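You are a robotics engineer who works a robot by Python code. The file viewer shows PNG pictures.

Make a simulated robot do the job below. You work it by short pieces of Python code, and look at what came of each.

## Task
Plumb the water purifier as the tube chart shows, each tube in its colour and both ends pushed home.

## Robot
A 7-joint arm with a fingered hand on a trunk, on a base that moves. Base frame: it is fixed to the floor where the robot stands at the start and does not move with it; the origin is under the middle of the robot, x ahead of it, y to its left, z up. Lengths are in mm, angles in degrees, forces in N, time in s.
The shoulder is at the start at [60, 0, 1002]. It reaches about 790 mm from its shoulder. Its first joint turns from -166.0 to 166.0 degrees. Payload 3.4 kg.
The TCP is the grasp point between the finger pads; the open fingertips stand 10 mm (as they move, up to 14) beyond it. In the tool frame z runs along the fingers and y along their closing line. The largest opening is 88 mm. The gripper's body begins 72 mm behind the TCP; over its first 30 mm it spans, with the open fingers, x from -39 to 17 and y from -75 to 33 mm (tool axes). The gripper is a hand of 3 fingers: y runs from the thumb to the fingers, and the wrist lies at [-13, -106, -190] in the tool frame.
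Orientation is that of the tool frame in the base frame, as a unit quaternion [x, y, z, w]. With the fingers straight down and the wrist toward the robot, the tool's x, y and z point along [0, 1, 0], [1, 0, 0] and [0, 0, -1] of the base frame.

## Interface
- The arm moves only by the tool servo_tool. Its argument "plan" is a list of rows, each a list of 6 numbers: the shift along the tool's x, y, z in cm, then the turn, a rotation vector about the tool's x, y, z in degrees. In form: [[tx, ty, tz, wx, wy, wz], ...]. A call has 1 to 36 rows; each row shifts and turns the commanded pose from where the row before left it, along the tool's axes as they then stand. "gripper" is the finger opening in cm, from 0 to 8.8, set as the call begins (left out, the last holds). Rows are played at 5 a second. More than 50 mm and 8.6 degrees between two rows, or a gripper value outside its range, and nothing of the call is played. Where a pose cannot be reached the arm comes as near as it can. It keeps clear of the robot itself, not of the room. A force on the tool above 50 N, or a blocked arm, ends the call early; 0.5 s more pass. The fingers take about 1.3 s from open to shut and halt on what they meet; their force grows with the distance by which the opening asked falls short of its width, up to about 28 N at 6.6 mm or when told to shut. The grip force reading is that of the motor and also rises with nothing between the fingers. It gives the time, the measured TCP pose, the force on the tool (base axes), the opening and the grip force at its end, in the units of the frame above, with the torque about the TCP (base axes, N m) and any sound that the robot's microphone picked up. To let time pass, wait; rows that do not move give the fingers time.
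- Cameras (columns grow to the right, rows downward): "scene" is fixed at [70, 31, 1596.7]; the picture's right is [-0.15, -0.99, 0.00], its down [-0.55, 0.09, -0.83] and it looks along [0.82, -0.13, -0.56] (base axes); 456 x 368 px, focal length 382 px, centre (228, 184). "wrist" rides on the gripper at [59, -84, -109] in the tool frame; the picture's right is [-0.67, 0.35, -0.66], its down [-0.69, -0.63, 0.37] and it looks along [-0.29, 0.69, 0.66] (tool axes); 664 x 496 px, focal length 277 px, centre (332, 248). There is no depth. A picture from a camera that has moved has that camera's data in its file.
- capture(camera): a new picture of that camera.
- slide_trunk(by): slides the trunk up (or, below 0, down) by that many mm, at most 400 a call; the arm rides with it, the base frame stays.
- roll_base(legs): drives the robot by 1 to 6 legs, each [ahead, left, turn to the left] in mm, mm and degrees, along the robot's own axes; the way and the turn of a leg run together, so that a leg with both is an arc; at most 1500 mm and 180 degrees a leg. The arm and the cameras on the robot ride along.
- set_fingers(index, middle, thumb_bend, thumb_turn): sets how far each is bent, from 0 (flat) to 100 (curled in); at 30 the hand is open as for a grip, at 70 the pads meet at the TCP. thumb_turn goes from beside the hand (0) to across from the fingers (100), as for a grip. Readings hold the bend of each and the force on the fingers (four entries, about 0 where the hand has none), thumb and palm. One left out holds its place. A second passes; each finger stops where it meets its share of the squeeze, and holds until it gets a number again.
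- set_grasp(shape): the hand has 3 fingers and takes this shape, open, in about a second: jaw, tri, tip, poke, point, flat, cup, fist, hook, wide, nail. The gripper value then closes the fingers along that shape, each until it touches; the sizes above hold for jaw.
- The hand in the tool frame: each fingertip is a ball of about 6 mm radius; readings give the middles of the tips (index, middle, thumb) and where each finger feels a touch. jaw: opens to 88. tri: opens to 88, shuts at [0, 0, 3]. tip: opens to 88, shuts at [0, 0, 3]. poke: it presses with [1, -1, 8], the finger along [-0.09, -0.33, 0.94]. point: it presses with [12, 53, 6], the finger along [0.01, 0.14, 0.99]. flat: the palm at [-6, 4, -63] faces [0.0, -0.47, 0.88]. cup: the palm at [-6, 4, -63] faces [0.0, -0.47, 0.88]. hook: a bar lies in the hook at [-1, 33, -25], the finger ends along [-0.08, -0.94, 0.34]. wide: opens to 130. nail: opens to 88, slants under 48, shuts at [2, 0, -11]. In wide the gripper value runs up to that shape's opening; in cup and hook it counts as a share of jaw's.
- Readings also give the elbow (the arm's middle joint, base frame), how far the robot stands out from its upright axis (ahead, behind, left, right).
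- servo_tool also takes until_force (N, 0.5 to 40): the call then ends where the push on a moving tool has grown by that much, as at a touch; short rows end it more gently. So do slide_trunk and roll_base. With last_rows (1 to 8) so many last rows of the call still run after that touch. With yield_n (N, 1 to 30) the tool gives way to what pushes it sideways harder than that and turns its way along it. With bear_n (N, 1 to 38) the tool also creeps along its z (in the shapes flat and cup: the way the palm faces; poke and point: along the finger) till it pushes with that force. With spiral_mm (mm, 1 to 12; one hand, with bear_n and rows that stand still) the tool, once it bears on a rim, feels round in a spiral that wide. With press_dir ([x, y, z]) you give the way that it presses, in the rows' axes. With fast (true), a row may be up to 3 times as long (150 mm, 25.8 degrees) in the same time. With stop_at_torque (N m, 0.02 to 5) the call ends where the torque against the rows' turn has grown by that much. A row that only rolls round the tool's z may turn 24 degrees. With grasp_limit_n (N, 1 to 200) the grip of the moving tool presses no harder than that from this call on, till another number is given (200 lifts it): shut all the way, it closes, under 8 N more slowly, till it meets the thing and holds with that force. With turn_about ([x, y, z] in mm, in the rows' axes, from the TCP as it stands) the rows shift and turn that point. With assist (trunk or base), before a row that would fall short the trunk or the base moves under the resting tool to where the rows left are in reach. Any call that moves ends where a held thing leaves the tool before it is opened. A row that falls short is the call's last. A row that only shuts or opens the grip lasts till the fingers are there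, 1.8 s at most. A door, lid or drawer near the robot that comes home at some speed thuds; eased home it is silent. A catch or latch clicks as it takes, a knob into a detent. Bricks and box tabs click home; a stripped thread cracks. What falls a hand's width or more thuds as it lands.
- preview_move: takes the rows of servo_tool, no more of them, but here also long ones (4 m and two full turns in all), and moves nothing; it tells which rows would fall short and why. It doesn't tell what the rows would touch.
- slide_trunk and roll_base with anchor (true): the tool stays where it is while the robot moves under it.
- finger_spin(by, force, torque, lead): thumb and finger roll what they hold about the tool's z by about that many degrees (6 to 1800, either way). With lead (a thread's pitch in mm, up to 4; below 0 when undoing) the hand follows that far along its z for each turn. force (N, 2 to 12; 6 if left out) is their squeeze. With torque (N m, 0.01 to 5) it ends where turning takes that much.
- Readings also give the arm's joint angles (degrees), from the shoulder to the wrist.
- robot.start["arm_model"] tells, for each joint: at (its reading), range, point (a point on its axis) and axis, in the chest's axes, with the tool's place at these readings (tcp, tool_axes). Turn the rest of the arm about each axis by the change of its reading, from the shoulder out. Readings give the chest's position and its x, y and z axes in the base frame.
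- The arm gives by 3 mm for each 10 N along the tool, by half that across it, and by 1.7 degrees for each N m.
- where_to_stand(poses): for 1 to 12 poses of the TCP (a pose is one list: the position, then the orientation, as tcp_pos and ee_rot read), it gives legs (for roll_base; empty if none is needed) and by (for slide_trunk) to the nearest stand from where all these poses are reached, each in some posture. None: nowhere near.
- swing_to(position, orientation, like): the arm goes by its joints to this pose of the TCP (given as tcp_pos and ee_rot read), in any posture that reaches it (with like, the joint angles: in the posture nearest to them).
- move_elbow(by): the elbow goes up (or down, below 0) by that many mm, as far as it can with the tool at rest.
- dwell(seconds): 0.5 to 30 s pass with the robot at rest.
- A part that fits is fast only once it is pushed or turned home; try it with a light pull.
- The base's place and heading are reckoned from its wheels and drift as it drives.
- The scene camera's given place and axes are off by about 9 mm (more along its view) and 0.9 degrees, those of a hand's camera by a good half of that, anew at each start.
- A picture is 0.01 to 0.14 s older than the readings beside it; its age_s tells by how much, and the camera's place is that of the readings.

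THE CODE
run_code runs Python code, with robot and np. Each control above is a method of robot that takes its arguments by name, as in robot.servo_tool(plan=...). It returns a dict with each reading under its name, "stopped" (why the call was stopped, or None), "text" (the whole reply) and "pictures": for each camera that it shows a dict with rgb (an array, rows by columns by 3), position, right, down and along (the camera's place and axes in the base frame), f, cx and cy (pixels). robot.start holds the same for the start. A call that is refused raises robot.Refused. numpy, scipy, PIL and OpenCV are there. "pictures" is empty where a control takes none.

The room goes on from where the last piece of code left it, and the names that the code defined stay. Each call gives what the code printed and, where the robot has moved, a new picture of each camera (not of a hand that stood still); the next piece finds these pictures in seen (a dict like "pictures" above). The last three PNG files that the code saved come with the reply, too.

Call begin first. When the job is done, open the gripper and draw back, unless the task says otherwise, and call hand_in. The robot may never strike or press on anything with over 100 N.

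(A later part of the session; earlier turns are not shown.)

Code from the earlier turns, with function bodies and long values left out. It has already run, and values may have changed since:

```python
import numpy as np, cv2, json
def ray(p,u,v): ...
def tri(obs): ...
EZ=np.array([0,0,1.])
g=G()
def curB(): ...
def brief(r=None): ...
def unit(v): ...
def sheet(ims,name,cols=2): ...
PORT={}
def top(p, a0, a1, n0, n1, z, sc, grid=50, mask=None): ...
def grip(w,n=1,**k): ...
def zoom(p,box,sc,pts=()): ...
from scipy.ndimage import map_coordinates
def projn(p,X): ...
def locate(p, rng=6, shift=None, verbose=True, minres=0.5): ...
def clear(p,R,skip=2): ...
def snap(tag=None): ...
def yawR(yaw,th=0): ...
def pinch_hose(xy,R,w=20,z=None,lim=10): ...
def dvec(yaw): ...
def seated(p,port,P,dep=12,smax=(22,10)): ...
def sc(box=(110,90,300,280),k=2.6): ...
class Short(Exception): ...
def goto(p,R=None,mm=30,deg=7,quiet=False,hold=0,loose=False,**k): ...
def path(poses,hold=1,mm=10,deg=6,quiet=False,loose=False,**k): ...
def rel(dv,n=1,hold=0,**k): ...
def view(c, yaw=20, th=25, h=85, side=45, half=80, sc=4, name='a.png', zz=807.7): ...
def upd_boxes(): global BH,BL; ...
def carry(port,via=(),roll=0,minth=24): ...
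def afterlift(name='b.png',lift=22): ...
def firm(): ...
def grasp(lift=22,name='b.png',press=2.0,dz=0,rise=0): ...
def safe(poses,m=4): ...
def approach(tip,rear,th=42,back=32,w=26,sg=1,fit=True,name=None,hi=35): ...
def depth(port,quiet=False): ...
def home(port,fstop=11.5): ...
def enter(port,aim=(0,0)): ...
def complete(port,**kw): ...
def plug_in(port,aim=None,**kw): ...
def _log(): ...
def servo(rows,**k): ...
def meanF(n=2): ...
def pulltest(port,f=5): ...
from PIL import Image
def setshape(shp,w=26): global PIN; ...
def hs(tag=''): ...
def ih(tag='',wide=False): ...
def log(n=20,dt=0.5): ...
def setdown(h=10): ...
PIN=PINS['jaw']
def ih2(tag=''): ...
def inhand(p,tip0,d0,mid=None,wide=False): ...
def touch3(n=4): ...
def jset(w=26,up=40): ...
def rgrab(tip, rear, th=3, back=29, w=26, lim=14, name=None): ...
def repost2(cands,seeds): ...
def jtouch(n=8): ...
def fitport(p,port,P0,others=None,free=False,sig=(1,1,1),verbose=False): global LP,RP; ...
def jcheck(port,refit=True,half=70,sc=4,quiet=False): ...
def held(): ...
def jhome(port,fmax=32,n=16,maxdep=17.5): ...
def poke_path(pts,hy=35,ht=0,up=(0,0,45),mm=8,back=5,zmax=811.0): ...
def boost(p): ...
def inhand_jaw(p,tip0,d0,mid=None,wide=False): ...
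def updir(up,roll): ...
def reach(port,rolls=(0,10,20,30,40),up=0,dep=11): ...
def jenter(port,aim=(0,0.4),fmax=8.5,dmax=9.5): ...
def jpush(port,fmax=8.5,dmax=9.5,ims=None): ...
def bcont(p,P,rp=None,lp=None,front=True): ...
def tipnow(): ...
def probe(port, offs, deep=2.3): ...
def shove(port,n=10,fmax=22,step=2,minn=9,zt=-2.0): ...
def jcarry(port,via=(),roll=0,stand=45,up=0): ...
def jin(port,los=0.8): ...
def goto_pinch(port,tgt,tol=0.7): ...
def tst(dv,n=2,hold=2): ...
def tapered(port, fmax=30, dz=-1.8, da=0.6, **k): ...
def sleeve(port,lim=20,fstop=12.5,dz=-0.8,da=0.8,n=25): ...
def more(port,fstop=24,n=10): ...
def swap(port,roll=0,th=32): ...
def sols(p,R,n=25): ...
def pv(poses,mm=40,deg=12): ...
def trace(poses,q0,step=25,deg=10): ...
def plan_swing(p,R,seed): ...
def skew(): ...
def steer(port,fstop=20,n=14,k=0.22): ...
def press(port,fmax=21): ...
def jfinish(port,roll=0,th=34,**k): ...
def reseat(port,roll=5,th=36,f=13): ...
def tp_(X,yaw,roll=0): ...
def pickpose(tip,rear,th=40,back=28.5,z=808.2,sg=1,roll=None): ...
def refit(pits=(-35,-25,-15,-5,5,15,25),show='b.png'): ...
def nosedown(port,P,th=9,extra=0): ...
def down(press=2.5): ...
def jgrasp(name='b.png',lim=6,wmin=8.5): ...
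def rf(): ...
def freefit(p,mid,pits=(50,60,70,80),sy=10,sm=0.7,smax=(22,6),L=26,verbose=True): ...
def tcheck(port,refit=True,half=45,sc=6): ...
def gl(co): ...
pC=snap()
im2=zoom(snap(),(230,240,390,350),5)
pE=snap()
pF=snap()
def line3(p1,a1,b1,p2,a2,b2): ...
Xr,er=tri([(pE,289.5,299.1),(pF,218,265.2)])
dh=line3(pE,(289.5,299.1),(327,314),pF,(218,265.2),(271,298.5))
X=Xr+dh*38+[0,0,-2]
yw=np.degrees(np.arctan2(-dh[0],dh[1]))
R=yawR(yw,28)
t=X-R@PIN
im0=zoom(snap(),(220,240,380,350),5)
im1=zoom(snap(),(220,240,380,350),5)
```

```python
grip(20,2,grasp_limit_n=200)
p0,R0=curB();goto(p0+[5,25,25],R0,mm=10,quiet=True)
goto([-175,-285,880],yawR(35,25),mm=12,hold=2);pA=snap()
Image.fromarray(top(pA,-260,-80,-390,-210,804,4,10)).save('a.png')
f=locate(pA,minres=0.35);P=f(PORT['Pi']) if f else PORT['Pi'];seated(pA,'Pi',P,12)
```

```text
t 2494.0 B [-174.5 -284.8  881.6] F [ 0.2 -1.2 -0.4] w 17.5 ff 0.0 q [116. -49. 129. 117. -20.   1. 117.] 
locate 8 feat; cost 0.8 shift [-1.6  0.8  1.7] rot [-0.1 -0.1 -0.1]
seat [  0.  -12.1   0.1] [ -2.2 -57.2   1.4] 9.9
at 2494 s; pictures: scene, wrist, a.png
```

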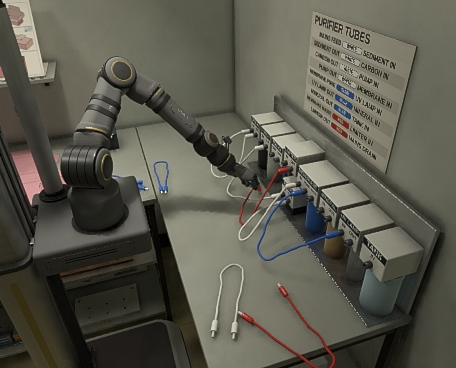

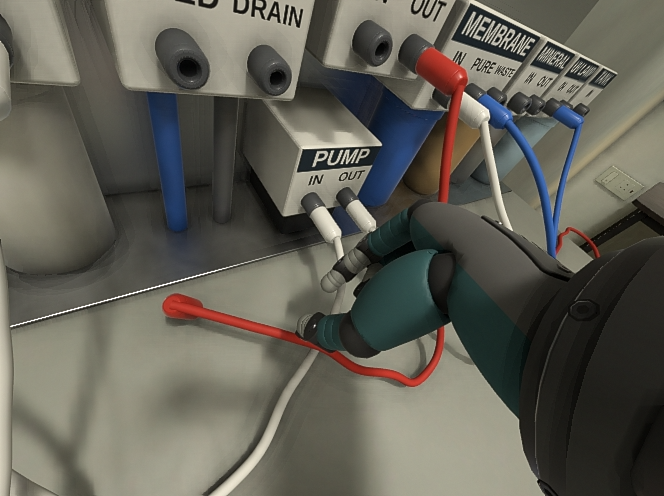

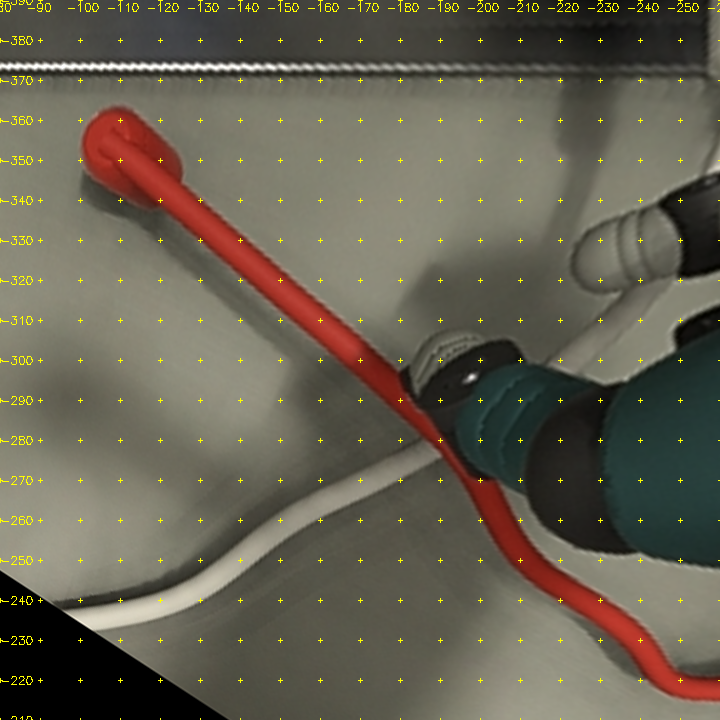

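```python
goto([-185,-270,885],yawR(75,15),mm=12,hold=2);pB=snap();print(pA['position'],pB['position'])
def redpts(p,box,col='r'):
    im=np.asarray(p['rgb']).astype(float)
    m=(im[...,0]>1.7*im[...,1])&(im[...,0]>70) if col=='r' else (im[...,2]>1.5*im[...,0])&(im[...,2]>70)
    return m
def hosedist(p,col='r'):
    from scipy.ndimage import distance_transform_edt as edt
    m=redpts(p,None,col);return edt(m)-edt(~m)
def hose3(ps,X0,dirn,col='r',rg=25):
    # search the plane across the hose at X0 for the point that is most central in every view
    u=unit(np.cross(dirn,EZ));G=np.array([[X0+u*a+EZ*b for a in np.arange(-rg,rg,0.5)] for b in np.arange(-rg,rg,0.5)]).reshape(-1,3);S=0
    for p in ps:
        uv=projn(p,G);S=S+np.minimum(map_coordinates(cv2.GaussianBlur(hosedist(p,col),(0,0),1.0),[uv[:,1],uv[:,0]],order=1,mode='nearest'),6)
    return G[S.argmax()],round(S.max(),1)
for X0 in ([-120,-330,830],[-135,-318,830],[-150,-305,830],[-165,-292,830]): print(hose3([pA,pB],np.array(X0,float),dvec(50)))
```

```text
t 2495.9 B [-186.2 -269.4  885.2] F [0.7 0.3 0.4] w 17.5 ff 0.2 q [129. -41. 131. 122. -56. -22. 102.] 
[ -97.2 -240.  1012.8] [-133.8 -191.3 1013. ]
(array([-117.1, -326.6,  837.5]), np.float64(12.0))
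(array([-135.6, -318.8,  823. ]), np.float64(8.0))
(array([-152.6, -308.1,  816.5]), np.float64(7.9))
(array([-168.2, -295.8,  814. ]), np.float64(8.0))
at 2496 s; pictures: scene, wrist
```

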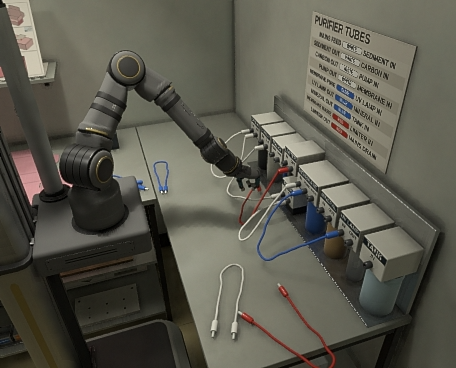

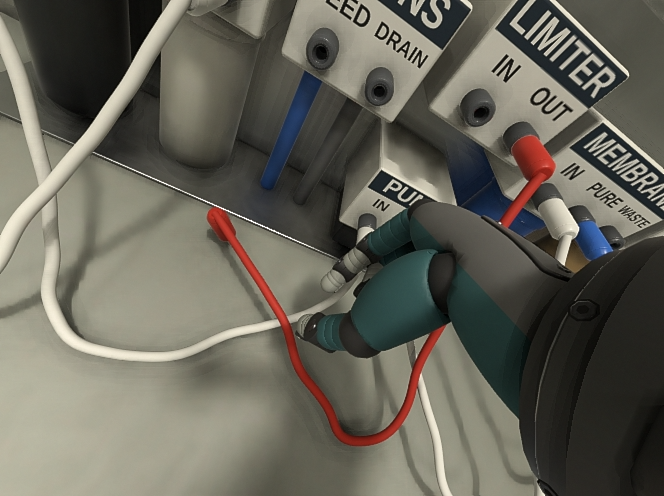

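```python
path(safe([([-135,-215,885],yawR(55,15))]),mm=12,hold=2);pC=snap();print(pC['position'])
for X0 in ([-120,-330,830],[-135,-318,830],[-150,-305,830],[-165,-292,830]): print(hose3([pA,pB,pC],np.array(X0,float),dvec(50)))
```

```text
t 2497.8 B [-134.1 -213.9  885. ] F [ 0.7 -0.3  0.2] w 17.5 ff 0.1 q [103. -40. 126. 129. -33.  -1. 110.] 
[ -57.6 -158.3 1012.4]
(array([-116.8, -326.2,  838. ]), np.float64(15.2))
(array([-130.8, -313. ,  839. ]), np.float64(10.0))
(array([-145.5, -299.6,  840. ]), np.float64(9.8))
(array([-160.2, -286.3,  840.5]), np.float64(9.9))
at 2498 s; pictures: scene, wrist
```

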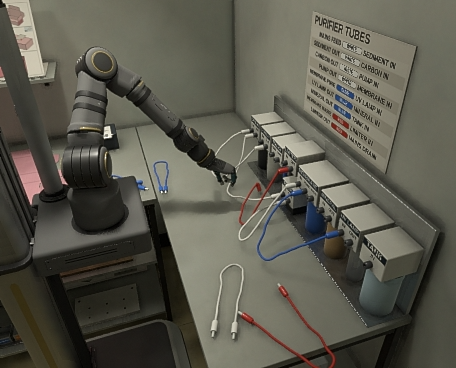

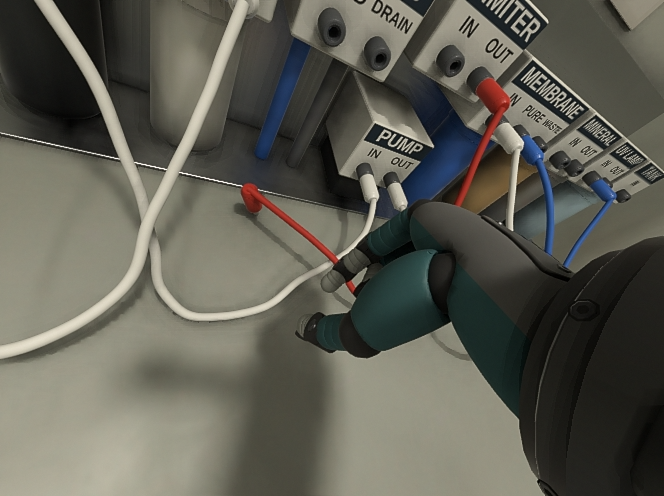

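```python
def airpinch(X,yw,th=20,w=20):
    R=yawR(yw,th);t=np.array(X,float)-R@PIN;c=clear(t,R);print('clear',c)
    if c[0]<3: raise Short('too close')
    path(safe([(t-R[:,2]*30,R)],3),mm=12,hold=0,quiet=True,gripper=w/10);goto(t,R,mm=5,hold=2)
    e=t-curB()[0]
    if np.linalg.norm(e)>1.5: rel(e*0.7,1,1)
    im0=zoom(snap(),(220,240,380,350),5)
    grip(0,3,grasp_limit_n=10);hs();im1=zoom(snap(),(220,240,380,350),5)
    sheet([im0,im1],'a.png',2);ft_=np.array(g.r['fingertips']);return ft_[0,1]-ft_[2,1]>10
print(airpinch([-142,-303,839],47.5))
```

```text
clear (24.7, 6, 29)
t 2502.0 B [-142.3 -304.4  841.4] F [-0.3  0.8 -0.4] w 17.5 ff 0.1 q [124. -54. 138. 108. -26.  -2. 112.] 
 t 2504.3 w 0.0 ff 10.3 [0.1, 0.1, 0.0, 0.1, 0.1] touch None tips [0.8, 5.2, 5.1] [0.2, -8.3, 3.6] 
True
at 2504 s; pictures: scene, wrist, a.png
```

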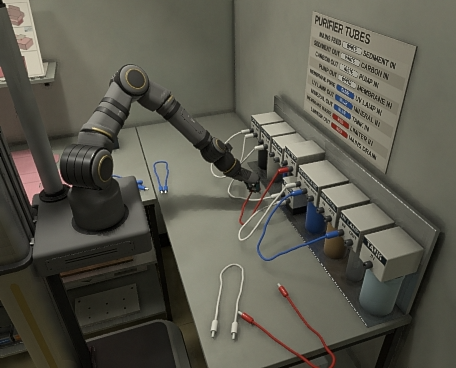

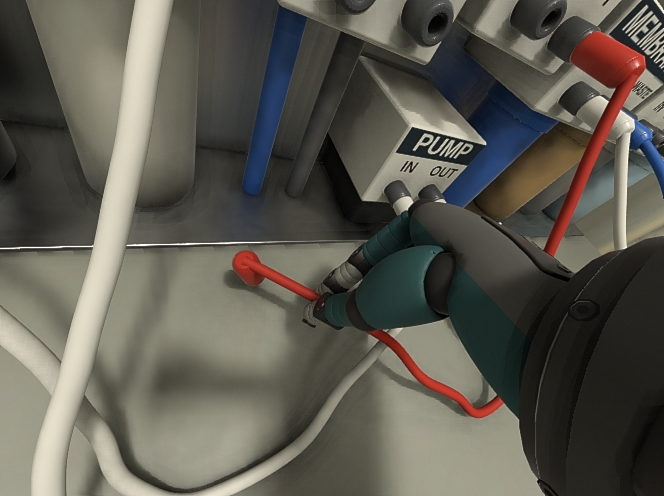

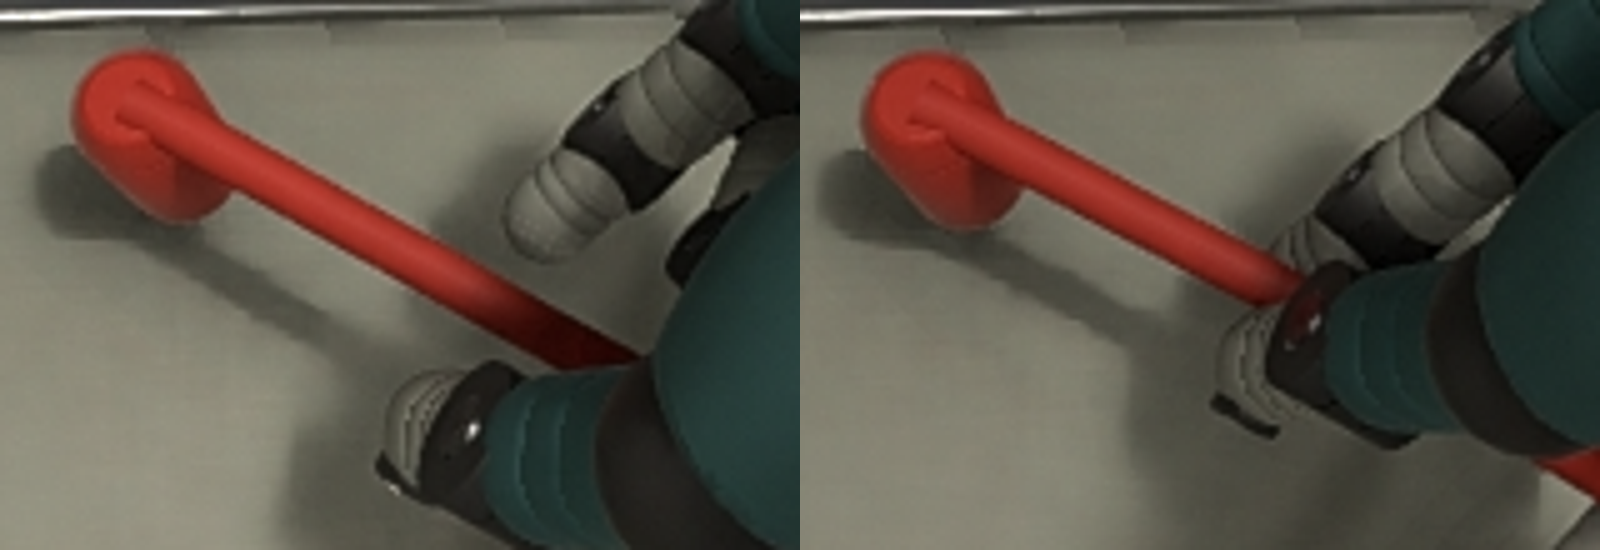

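```python
path(safe([([-148,-295,875],yawR(47,20)),([-165,-265,895],yawR(50,18))]),mm=8,hold=2);im0=zoom(snap(),(200,230,400,370),4)
ps=[([-195,-205,885],yawR(75,12)),([-200,-170,875],yawR(105,10)),([-190,-140,870],yawR(125,10))]
path(safe(ps,2),mm=10,deg=5,hold=3);im1=zoom(snap(),(200,230,400,370),4)
sheet([im0,im1],'a.png',2)
Image.fromarray(sc((150,120,400,340),3)).save('c.png')
```

```text
t 2506.9 B [-165.1 -266.4  894.7] F [ 0.2  0.5 -1. ] w 0.0 ff 9.8 q [118. -40. 131. 121. -31.  -1. 106.] 
t 2511.5 B [-189.6 -139.7  869.4] F [ 0.6 -0.8  0. ] w 0.0 ff 10.5 q [125. -44. 118. 138. -70. -63.  61.]
at 2512 s; pictures: scene, wrist, a.png, c.png
```

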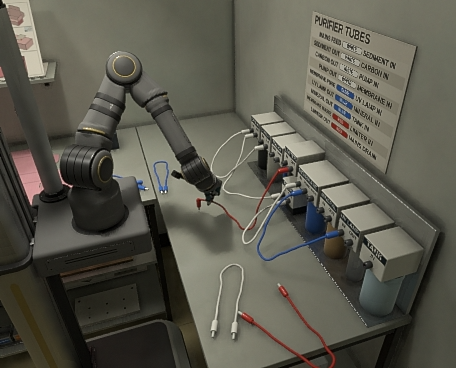

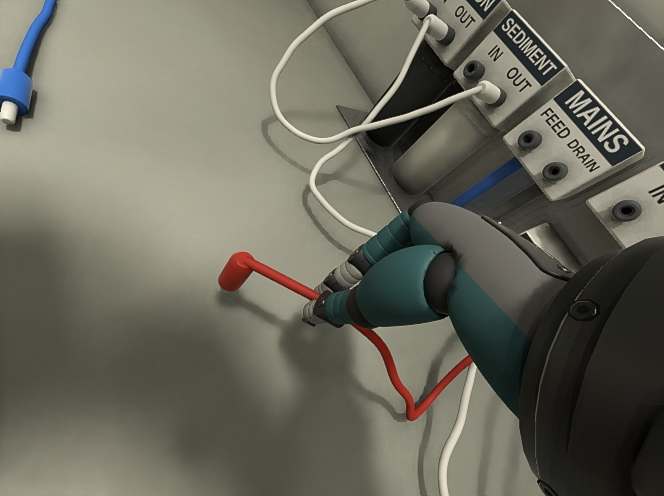

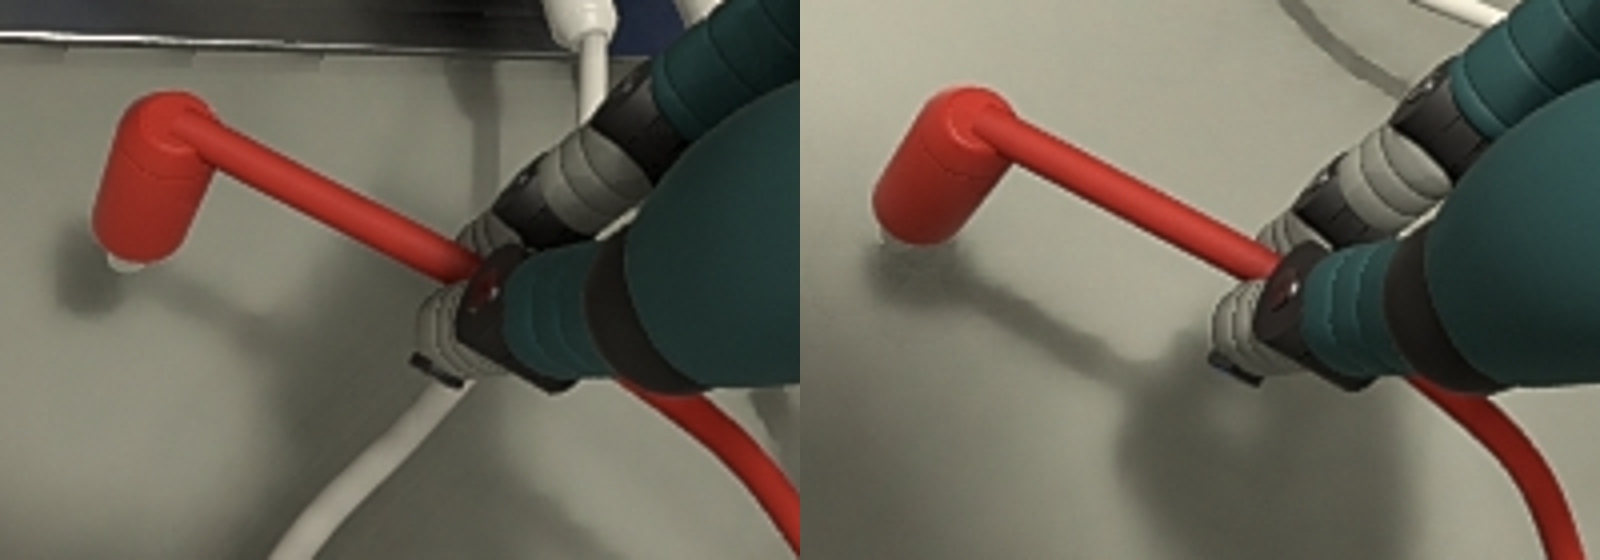

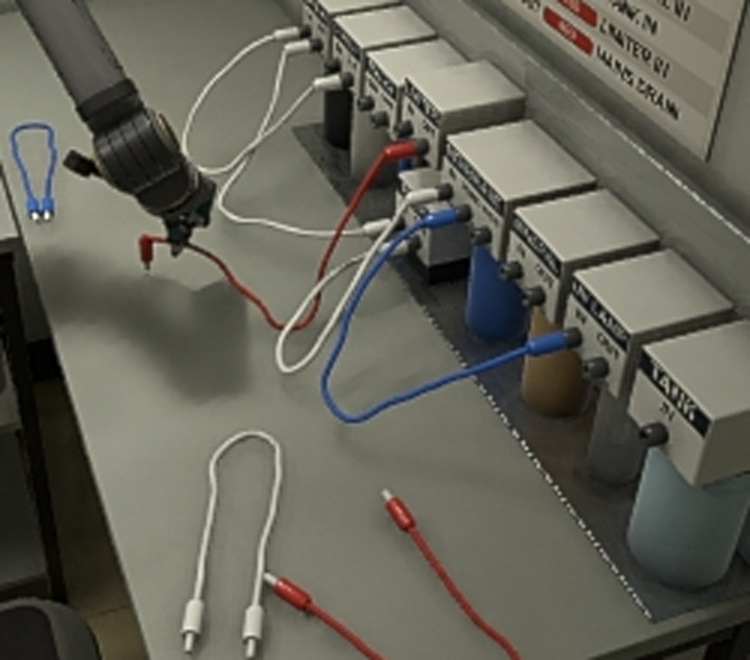

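```python
R=yawR(120,12)
path(safe([([-186,-140,850],R),([-196,-148,836],R),([-212,-160,822],R),([-226,-170,814],R)]),mm=5,deg=4,hold=1)
rel([0,0,-6],6,0,until_force=1.8)
grip(22,2,grasp_limit_n=200);rel([0,0,50],3,0)
for shp in ('tri','jaw'):
    setshape(shp,14);Fs=[]
    for i in range(4): g.r=robot.dwell(seconds=0.5);Fs.append(g.r['fingertips'])
    print(shp,np.mean(Fs,0).round(1).tolist(),{k:g.r[k] for k in g.r if 'bend' in k})
grip(25,1)
im=view((-175,-160),yaw=135,th=10,h=80,side=45,half=80,name='a.png')
```

```text
t 2515.4 B [-225.4 -169.1  814. ] F [-0.3  0.4  0.3] w 0.0 ff 9.9 q [139. -61. 126. 128. -60. -71.  60.] 
tri [[7.5, 12.9, 4.2], [-8.6, 13.2, 3.0], [-0.1, -14.3, 2.1]] {'bend': [63.0, 64.0, 64.0, 100.0]}
jaw [[4.8, 11.4, 3.9], [-9.2, 13.0, 3.3], [0.1, -13.2, 2.8]] {'bend': [64.0, 64.0, 64.0, 100.0]}
at 2533 s; pictures: scene, wrist, a.png
```

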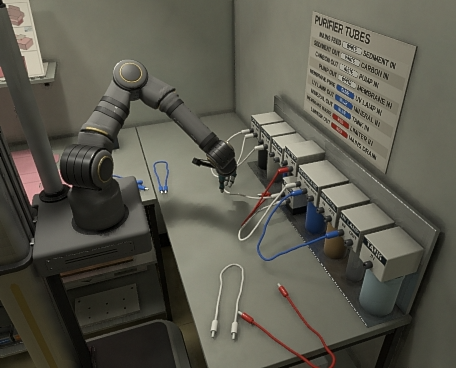

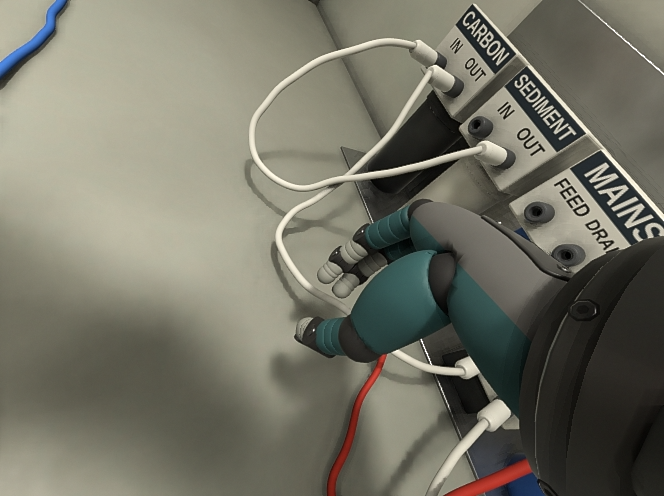

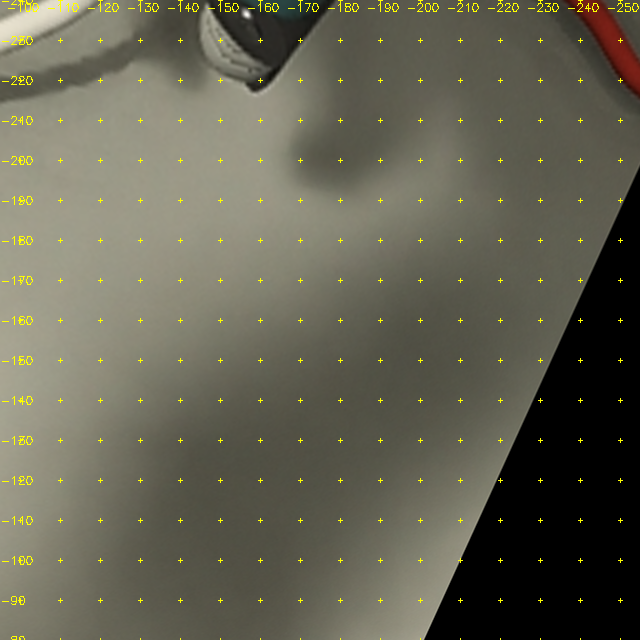

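```python
path(safe([([-175,-215,890],yawR(95,12)),([-195,-235,900],yawR(65,15))]),mm=15,deg=6,hold=2)
pA=snap();Image.fromarray(top(pA,-310,-90,-390,-170,804,4,20)).save('a.png')
```

```text
t 2536.1 B [-193.6 -237.5  900.6] F [-0.6  0.8  0.3] w 23.8 ff 0.0 q [111. -43. 116. 130. -56. -21. 116.]
at 2536 s; pictures: scene, wrist, a.png
```

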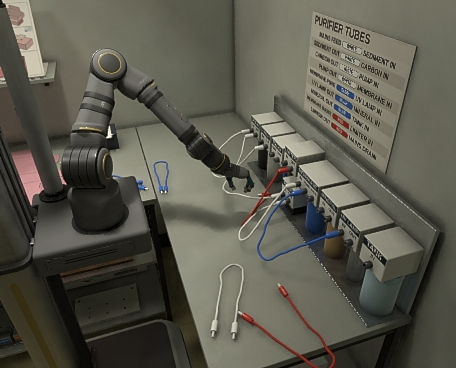

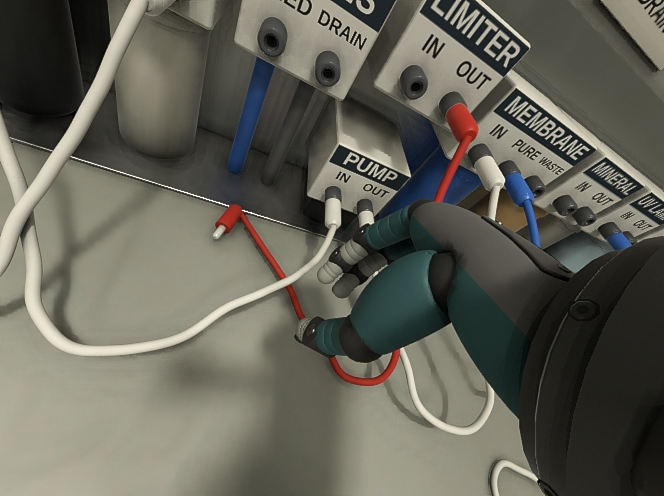

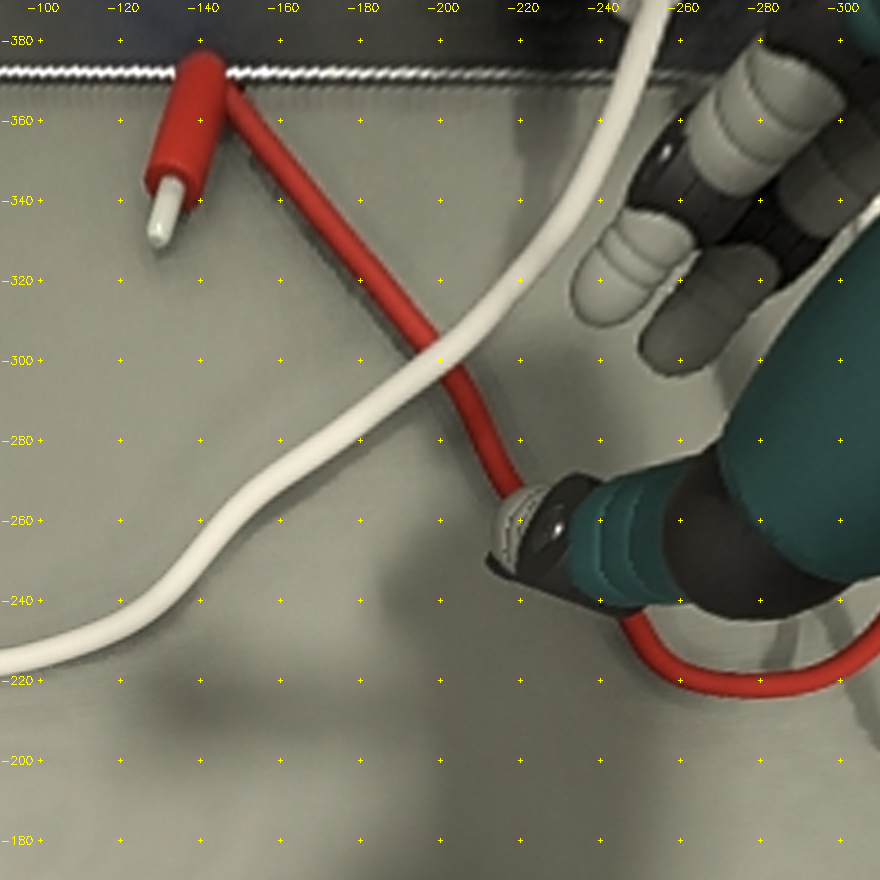

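```python
setshape('tip',20)
R=yawR(30,15);print(clear(np.array([-215,-271,810]),R))
goto([-215,-271,850],R,hold=2,mm=15)
p=snap();Image.fromarray(top(p,-270,-150,-330,-210,804,5,10)).save('a.png')
```

```text
(35.0, 5, 'table')
t 2540.5 B [-216.2 -270.8  849.8] F [-0.1 -0.5  0. ] w 18.0 ff 0.1 q [130. -46. 142. 113. -44.  14. 133.]
at 2541 s; pictures: scene, wrist, a.png
```

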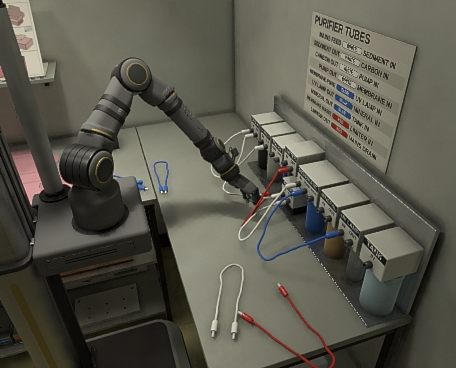

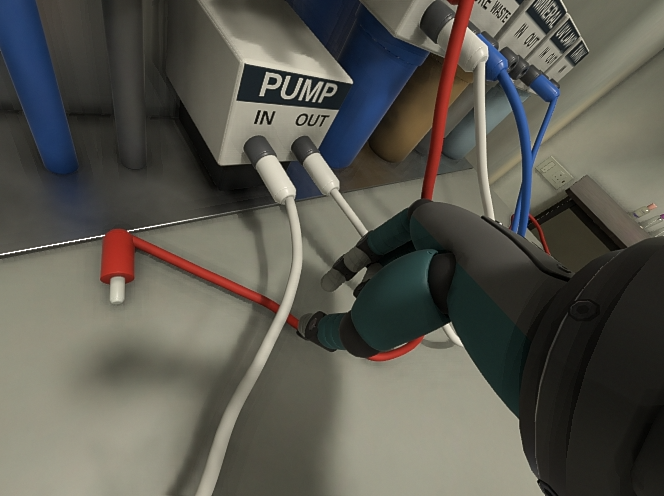

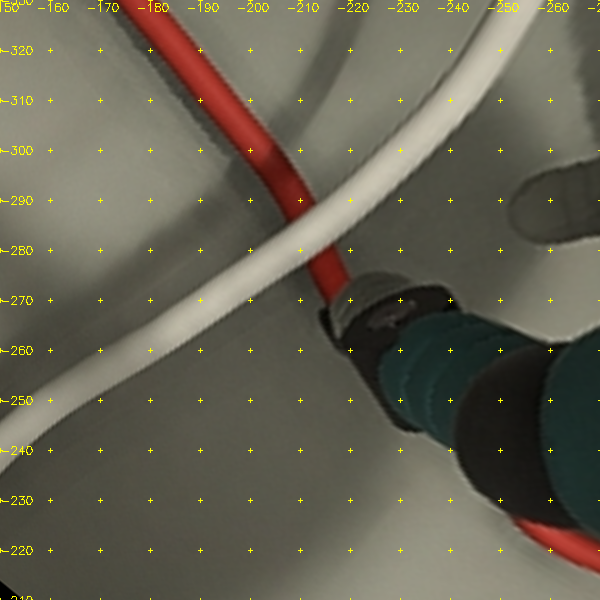

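```python
pinch_hose((-221,-264),R,w=20);hs()
rel([0,0,3],1,1)
path(safe([([-240,-215,814],R),([-255,-150,816],yawR(35,15)),([-262,-115,820],yawR(45,15))]),mm=8,hold=2)
p=snap();Image.fromarray(top(p,-310,-90,-330,-110,806,4,20)).save('a.png');hs()
```

```text
t 2544.0 B [-223.  -264.   810.1] F [-0.4 -0.4  0.2] w 19.5 ff 0.1 q [126. -57. 138. 113. -35.   6. 131.] STOP:stopped in row 6: the force on the tool changed by as much as was asked; the commanded pose now lies on the row's line, as far along as the tool got
0.0 [0.1, 0.0, 0.0, 0.1, 0.0, 0.0]
 t 2545.8 w 0.0 ff 9.7 [0.1, 0.0, 0.0, 0.1, 0.0] touch None tips [1.9, 3.4, 2.9] [-0.7, -6.1, 3.9] 
t 2551.3 B [-257.2 -136.9  818.4] F [  1.9 -11.1   7.3] w 0.0 ff 10.0 q [ 99. -65. 123. 146. -26. -25. 130.] 
Traceback (most recent call last):
  File "code296", line 3, in <module>
    path(safe([([-240,-215,814],R),([-255,-150,816],yawR(35,15)),([-262,-115,820],yawR(45,15))]),mm=8,hold=2)
    ~~~~^^^^^^^^^^^^^^^^^^^^^^^^^^^^^^^^^^^^^^^^^^^^^^^^^^^^^^^^^^^^^^^^^^^^^^^^^^^^^^^^^^^^^^^^^^^^^^^^^^^^^
  File "code78", line 19, in path
    _play(rows+[[0]*6]*hold,k);_verify(p0,R0,k,quiet,loose)
                               ~~~~~~~^^^^^^^^^^^^^^^^^^^^^
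  File "code78", line 7, in _verify
    raise Short('fell short by %s, %.1f deg: %s'%(p1-p,er,g.r['text'][-250:]))
Short: fell short by [  4.8 -21.9  -1.6], 4.4 deg: vel left (down, up): [-579.0, 11.0]
robot x, y, heading: [922.4, 314.5, -79.7]
stands out: [403.0, 273.0, 315.0, 265.0]
chest position: [924.6, 315.9, 1105.9]
chest axes: [[0.1757, -0.9844, -0.0005], [0.9844, 0.1757, -0.0012], [0.0013, -0.0003, 1.0]]
at 2552 s; pictures: scene, wrist
```

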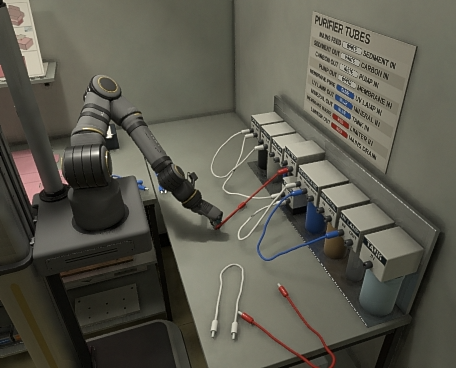

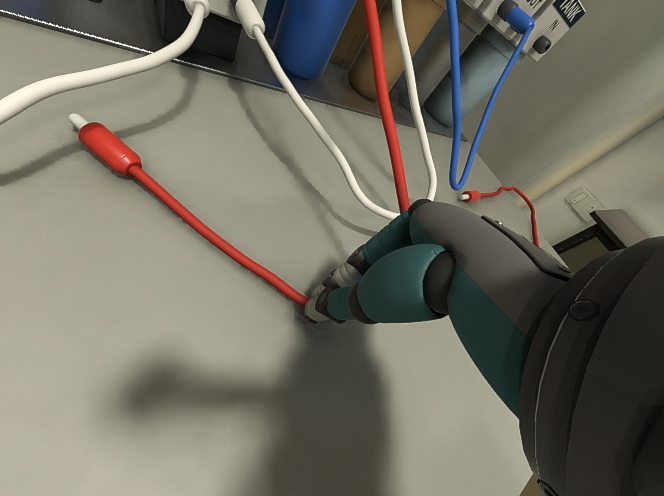

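```python
g.falls.append('Lo hose taut 13N')
rel([0,-28,8],3,1);brief()
ps=[([-255,-170,830],yawR(60,12)),([-250,-180,832],yawR(110,10)),([-262,-178,830],yawR(160,10)),([-268,-176,824],yawR(185,10))]
Q,e,m,dq=trace([curB()]+ps,g.r['joint angles']);print(e,m.round(0),dq,Q[-1].round(0))
path(safe(ps),mm=8,deg=5,hold=2)
Image.fromarray(sc((150,120,400,340),3)).save('c.png')
```

```text
t 2554.4 B [-259.1 -160.6  825.3] F [-0.1 -1.1 -0.1] w 0.0 ff 10.0 q [104. -63. 122. 142. -30. -22. 130.] 
2.694484361392677e-07 [11. 12. 19.  5. 65. 21. 74.] 7.281513092399848 [153. -72. 124.  94. -99. -94.  30.]
t 2561.6 B [-267.8 -176.4  823.6] F [-0.1  1.2 -0.4] w 0.0 ff 10.0 q [152. -74. 121.  94. -96. -96.  30.]
at 2562 s; pictures: scene, wrist, c.png
```

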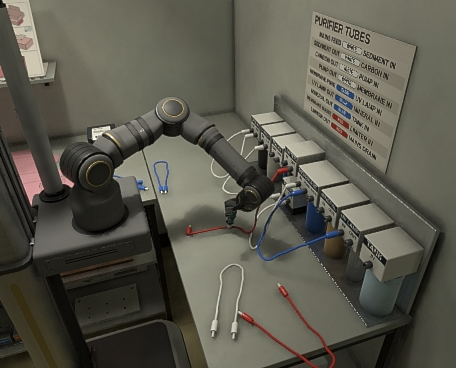

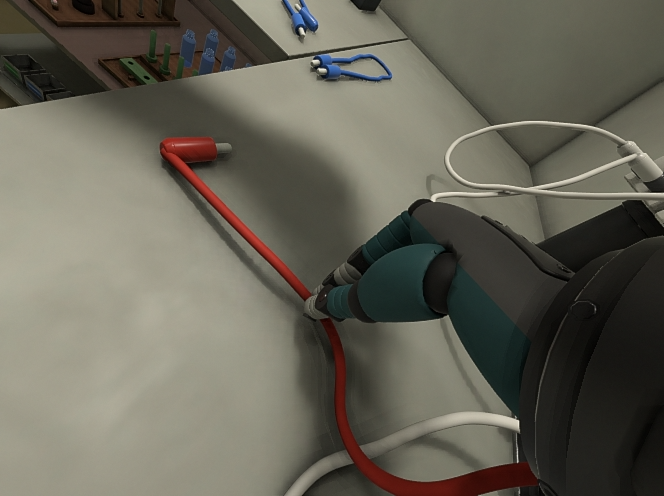

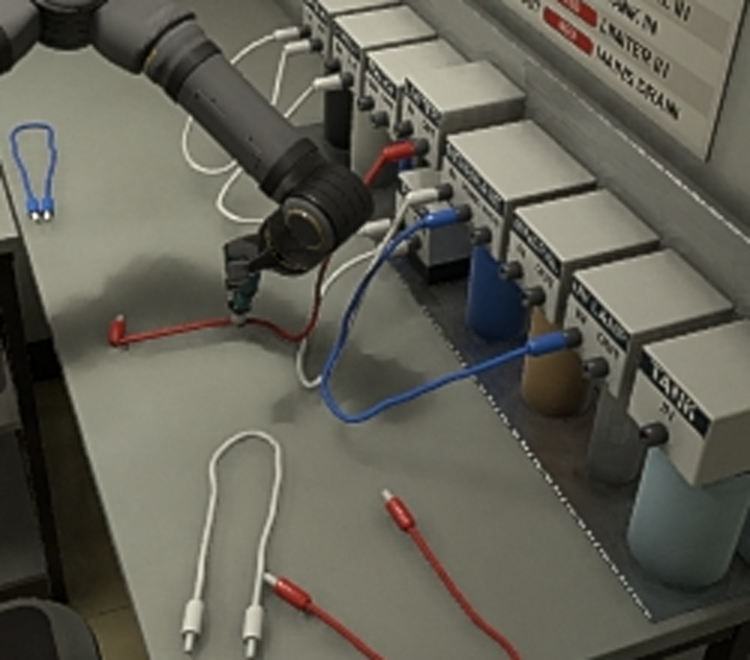

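```python
path(safe([([-268,-165,875],yawR(185,18))]),mm=8,deg=4,hold=3);im0=sc((150,150,330,290),3)
path(safe([([-268,-162,850],yawR(185,14)),([-266,-185,828],yawR(183,12)),([-264,-205,814],yawR(180,12))]),mm=5,deg=4,hold=1);im1=sc((150,150,330,290),3)
rel([0,0,-6],6,0,until_force=1.8)
grip(22,2,grasp_limit_n=200);rel([0,0,50],3,0);im2=sc((150,150,330,290),3)
setshape('tri',25)
goto([-205,-150,890],yawR(170,8),hold=2,mm=20);p=snap();Image.fromarray(top(p,-320,-120,-220,-20,807.7,4,20)).save('a.png')
sheet([im0,im1,im2],'c.png',3)
```

```text
t 2564.5 B [-269.  -165.   876.5] F [ 0.1 -1.1 -0.4] w 0.0 ff 9.9 q [ 152.  -69.  119.   92. -106. -102.   38.] 
t 2570.1 B [-264.1 -205.7  812.5] F [-0.7  1.2  3.1] w 0.0 ff 10.3 q [157. -75. 126.  85. -97. -94.  40.] 
t 2579.6 B [-206.1 -148.8  888. ] F [-0.4  0.2  0.4] w 25.6 ff 0.2 q [134. -55. 115. 117. -95. -88.  41.]
at 2580 s; pictures: scene, wrist, a.png, c.png
```

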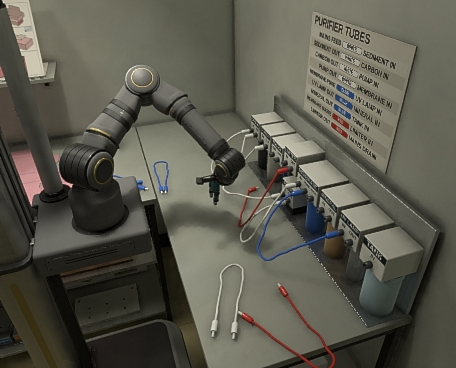

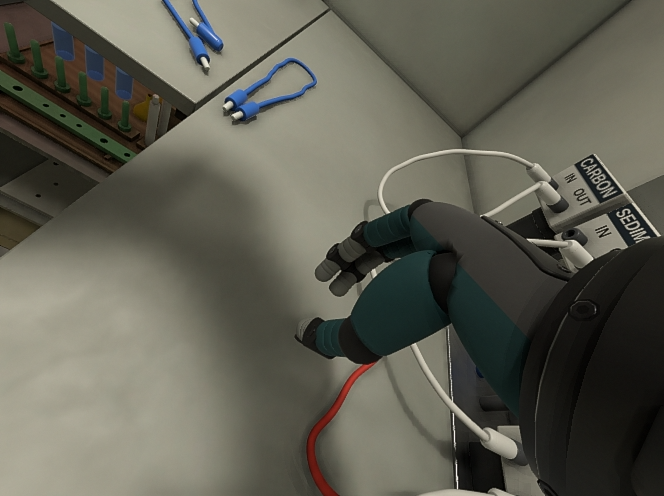

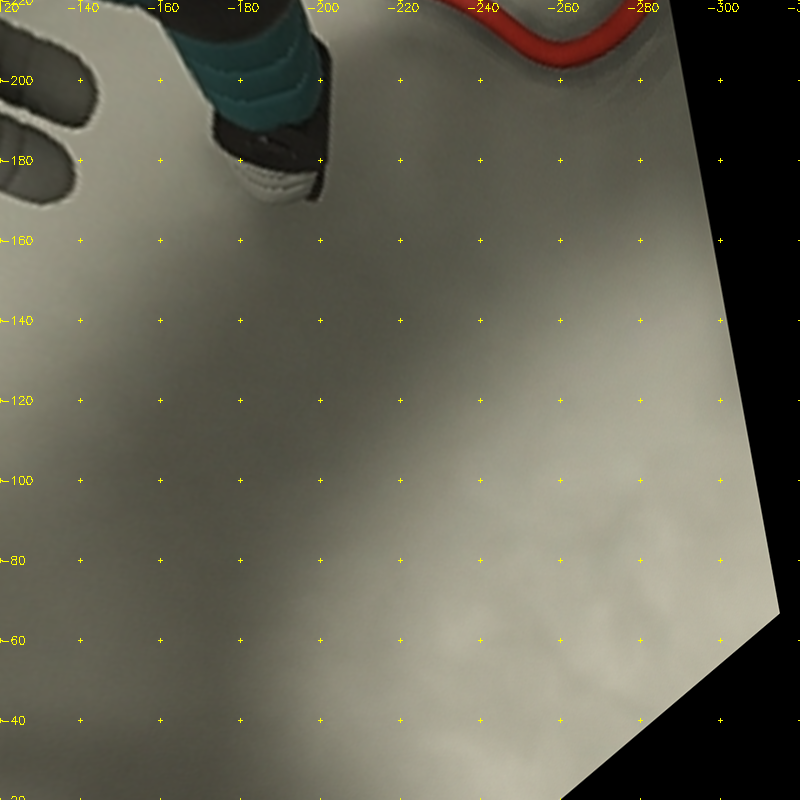

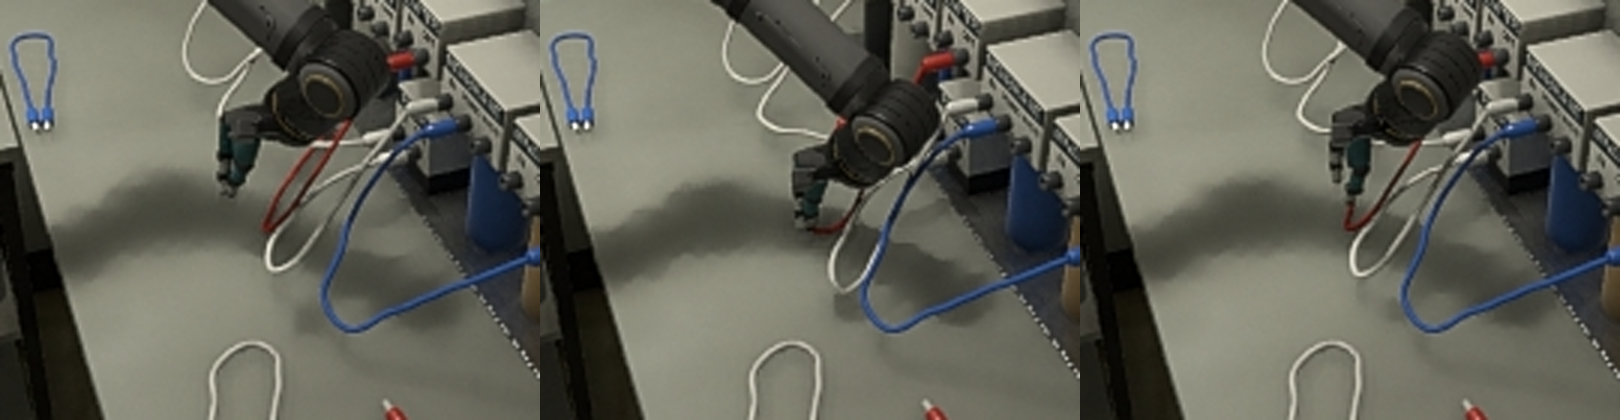

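```python
print(g.log[-3:] if hasattr(g,'log') else '')
path(safe([([-185,-200,895],yawR(110,10)),([-185,-240,900],yawR(65,15))]),mm=15,deg=6,hold=2)
pA=snap();Image.fromarray(top(pA,-280,-40,-390,-170,806,4,20)).save('a.png')
```

```text
[]
t 2583.8 B [-184.4 -242.2  901.7] F [ 0.2 -0.   0.3] w 25.6 ff 0.1 q [110. -43. 117. 129. -62. -19. 123.]
at 2584 s; pictures: scene, wrist, a.png
```

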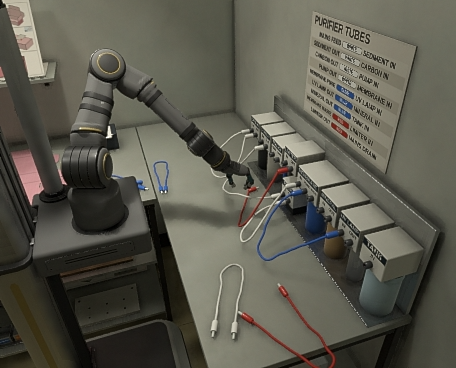

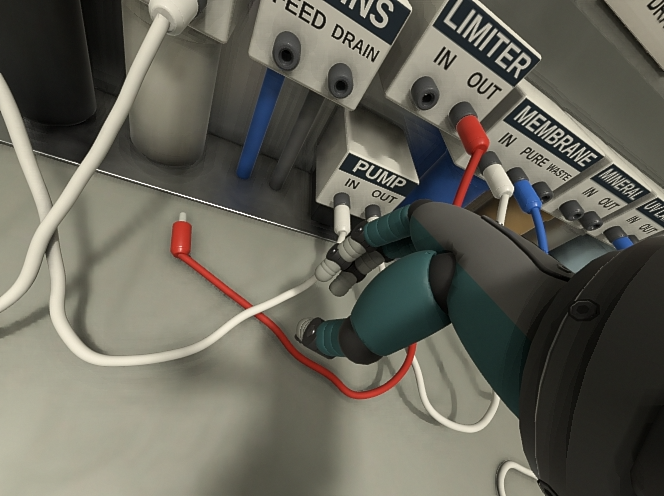

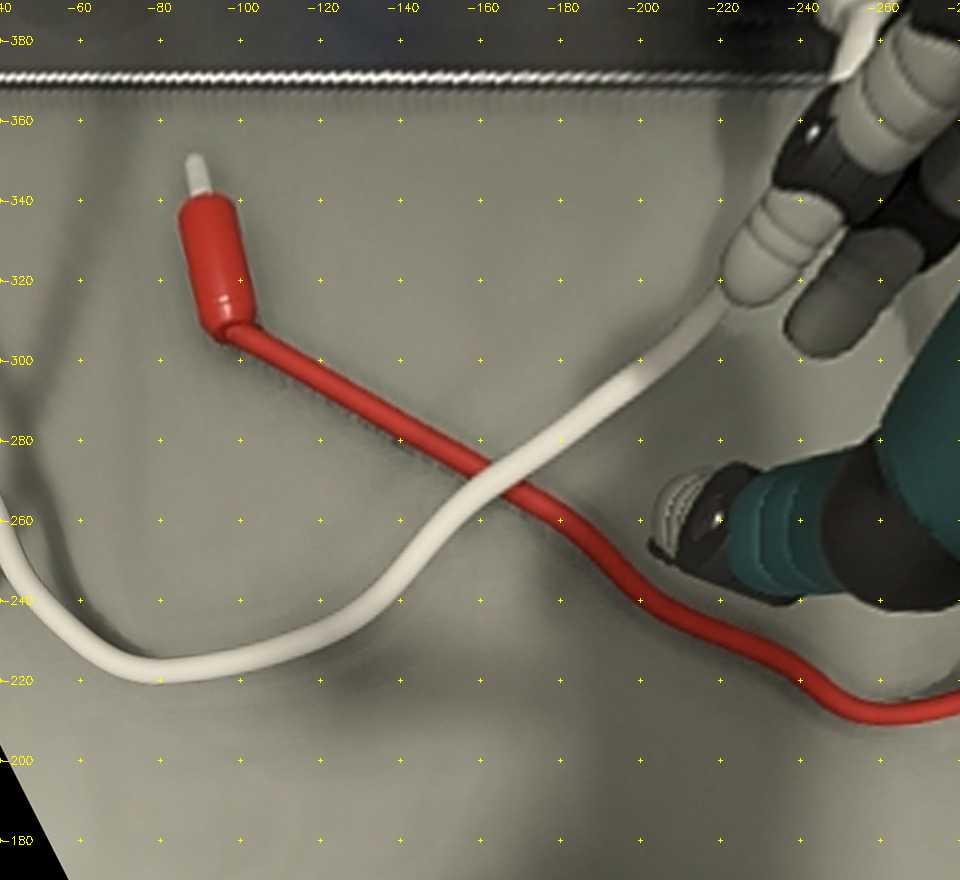

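```python
setshape('tip',20)
R=yawR(50,12)
goto([-195,-245,850],R,hold=2,mm=15)
pB=snap();X,s_=hose3([pA,pB],np.array([-195,-244,808.]),dvec(50),rg=10);print(X,s_)
Image.fromarray(top(pB,-250,-130,-300,-180,804,5,10)).save('a.png')
pinch_hose((-196,-243),R,w=20);hs()
rel([0,0,3],1,1)
path(safe([([-240,-208,814],R),([-292,-172,816],yawR(55,12))]),mm=8,hold=2);hs()
```

```text
t 2588.3 B [-193.7 -243.3  851.1] F [0.8 0.3 0.5] w 18.5 ff 0.1 q [116. -49. 129. 123. -56.  -5. 134.] 
[-198.9 -248.6  798. ] 6.2
t 2592.1 B [-196.3 -243.4  810.6] F [0.5 0.4 1.3] w 19.2 ff 0.1 q [114. -62. 127. 121. -51. -13. 138.] STOP:stopped in row 7: the force on the tool changed by as much as was asked; the commanded pose now lies on the row's line, as far along as the tool got
0.0 [0.0, 0.1, 0.0, 0.0, 0.0, 0.0]
 t 2593.9 w 0.0 ff 9.9 [0.0, 0.1, 0.0, 0.0, 0.0] touch None tips [2.3, 5.7, 3.8] [1.1, -6.9, 4.4] 
t 2598.6 B [-291.2 -172.4  817.6] F [-0.8 -0.4 -0.2] w 0.0 ff 4.9 q [115. -70. 120. 140. -31. -42. 113.] 
 t 2598.6 w 0.0 ff 4.9 [0.0, 0.0, 0.1, 0.1, 0.1] touch None tips [0.9, 3.4, 3.1] [-0.1, -8.7, 3.6]
at 2599 s; pictures: scene, wrist, a.png
```

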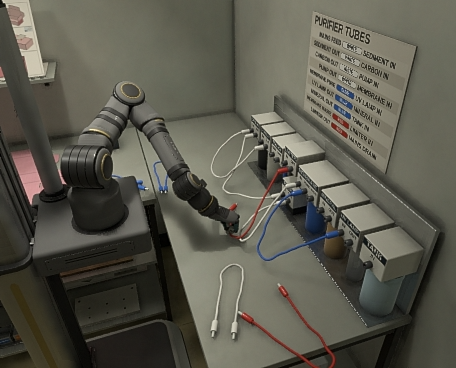

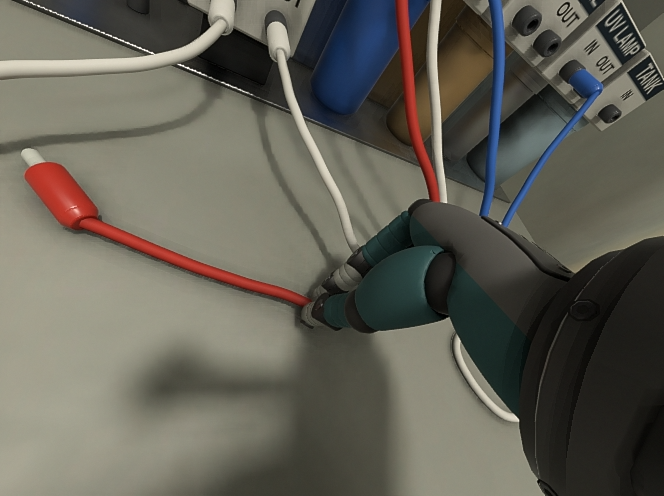

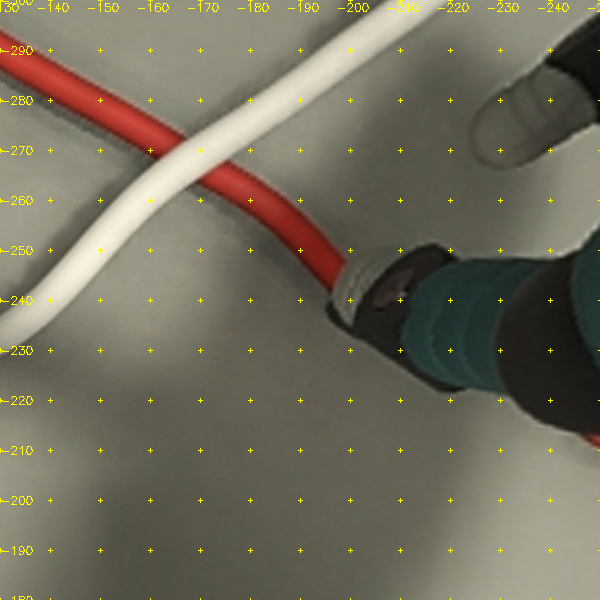

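```python
path(safe([([-290,-176,817],yawR(90,10)),([-282,-178,816],yawR(135,10))]),mm=8,deg=5,hold=1);hs()
p=snap();im0=top(p,-320,-100,-240,-20,807.7,3,20)
rel([0,0,-8],7,0,until_force=1.8)
grip(22,2,grasp_limit_n=200);rel([0,0,45],3,0)
goto([-215,-185,885],yawR(120,8),hold=0,mm=25,quiet=True)
setshape('tri',25)
p=snap();sheet([im0,top(p,-320,-100,-240,-20,807.7,3,20)],'a.png',2)
```

```text
t 2602.9 B [-284.4 -176.5  815.5] F [ 1.1  0.3 -0.5] w 0.0 ff 4.2 q [147. -74. 119. 116. -68. -87.  53.] 
 t 2602.9 w 0.0 ff 4.2 [0.0, 0.0, 0.0, 0.0, 0.1] touch None tips [0.9, 3.4, 3.1] [1.3, -9.1, 4.1]
at 2611 s; pictures: scene, wrist, a.png
```

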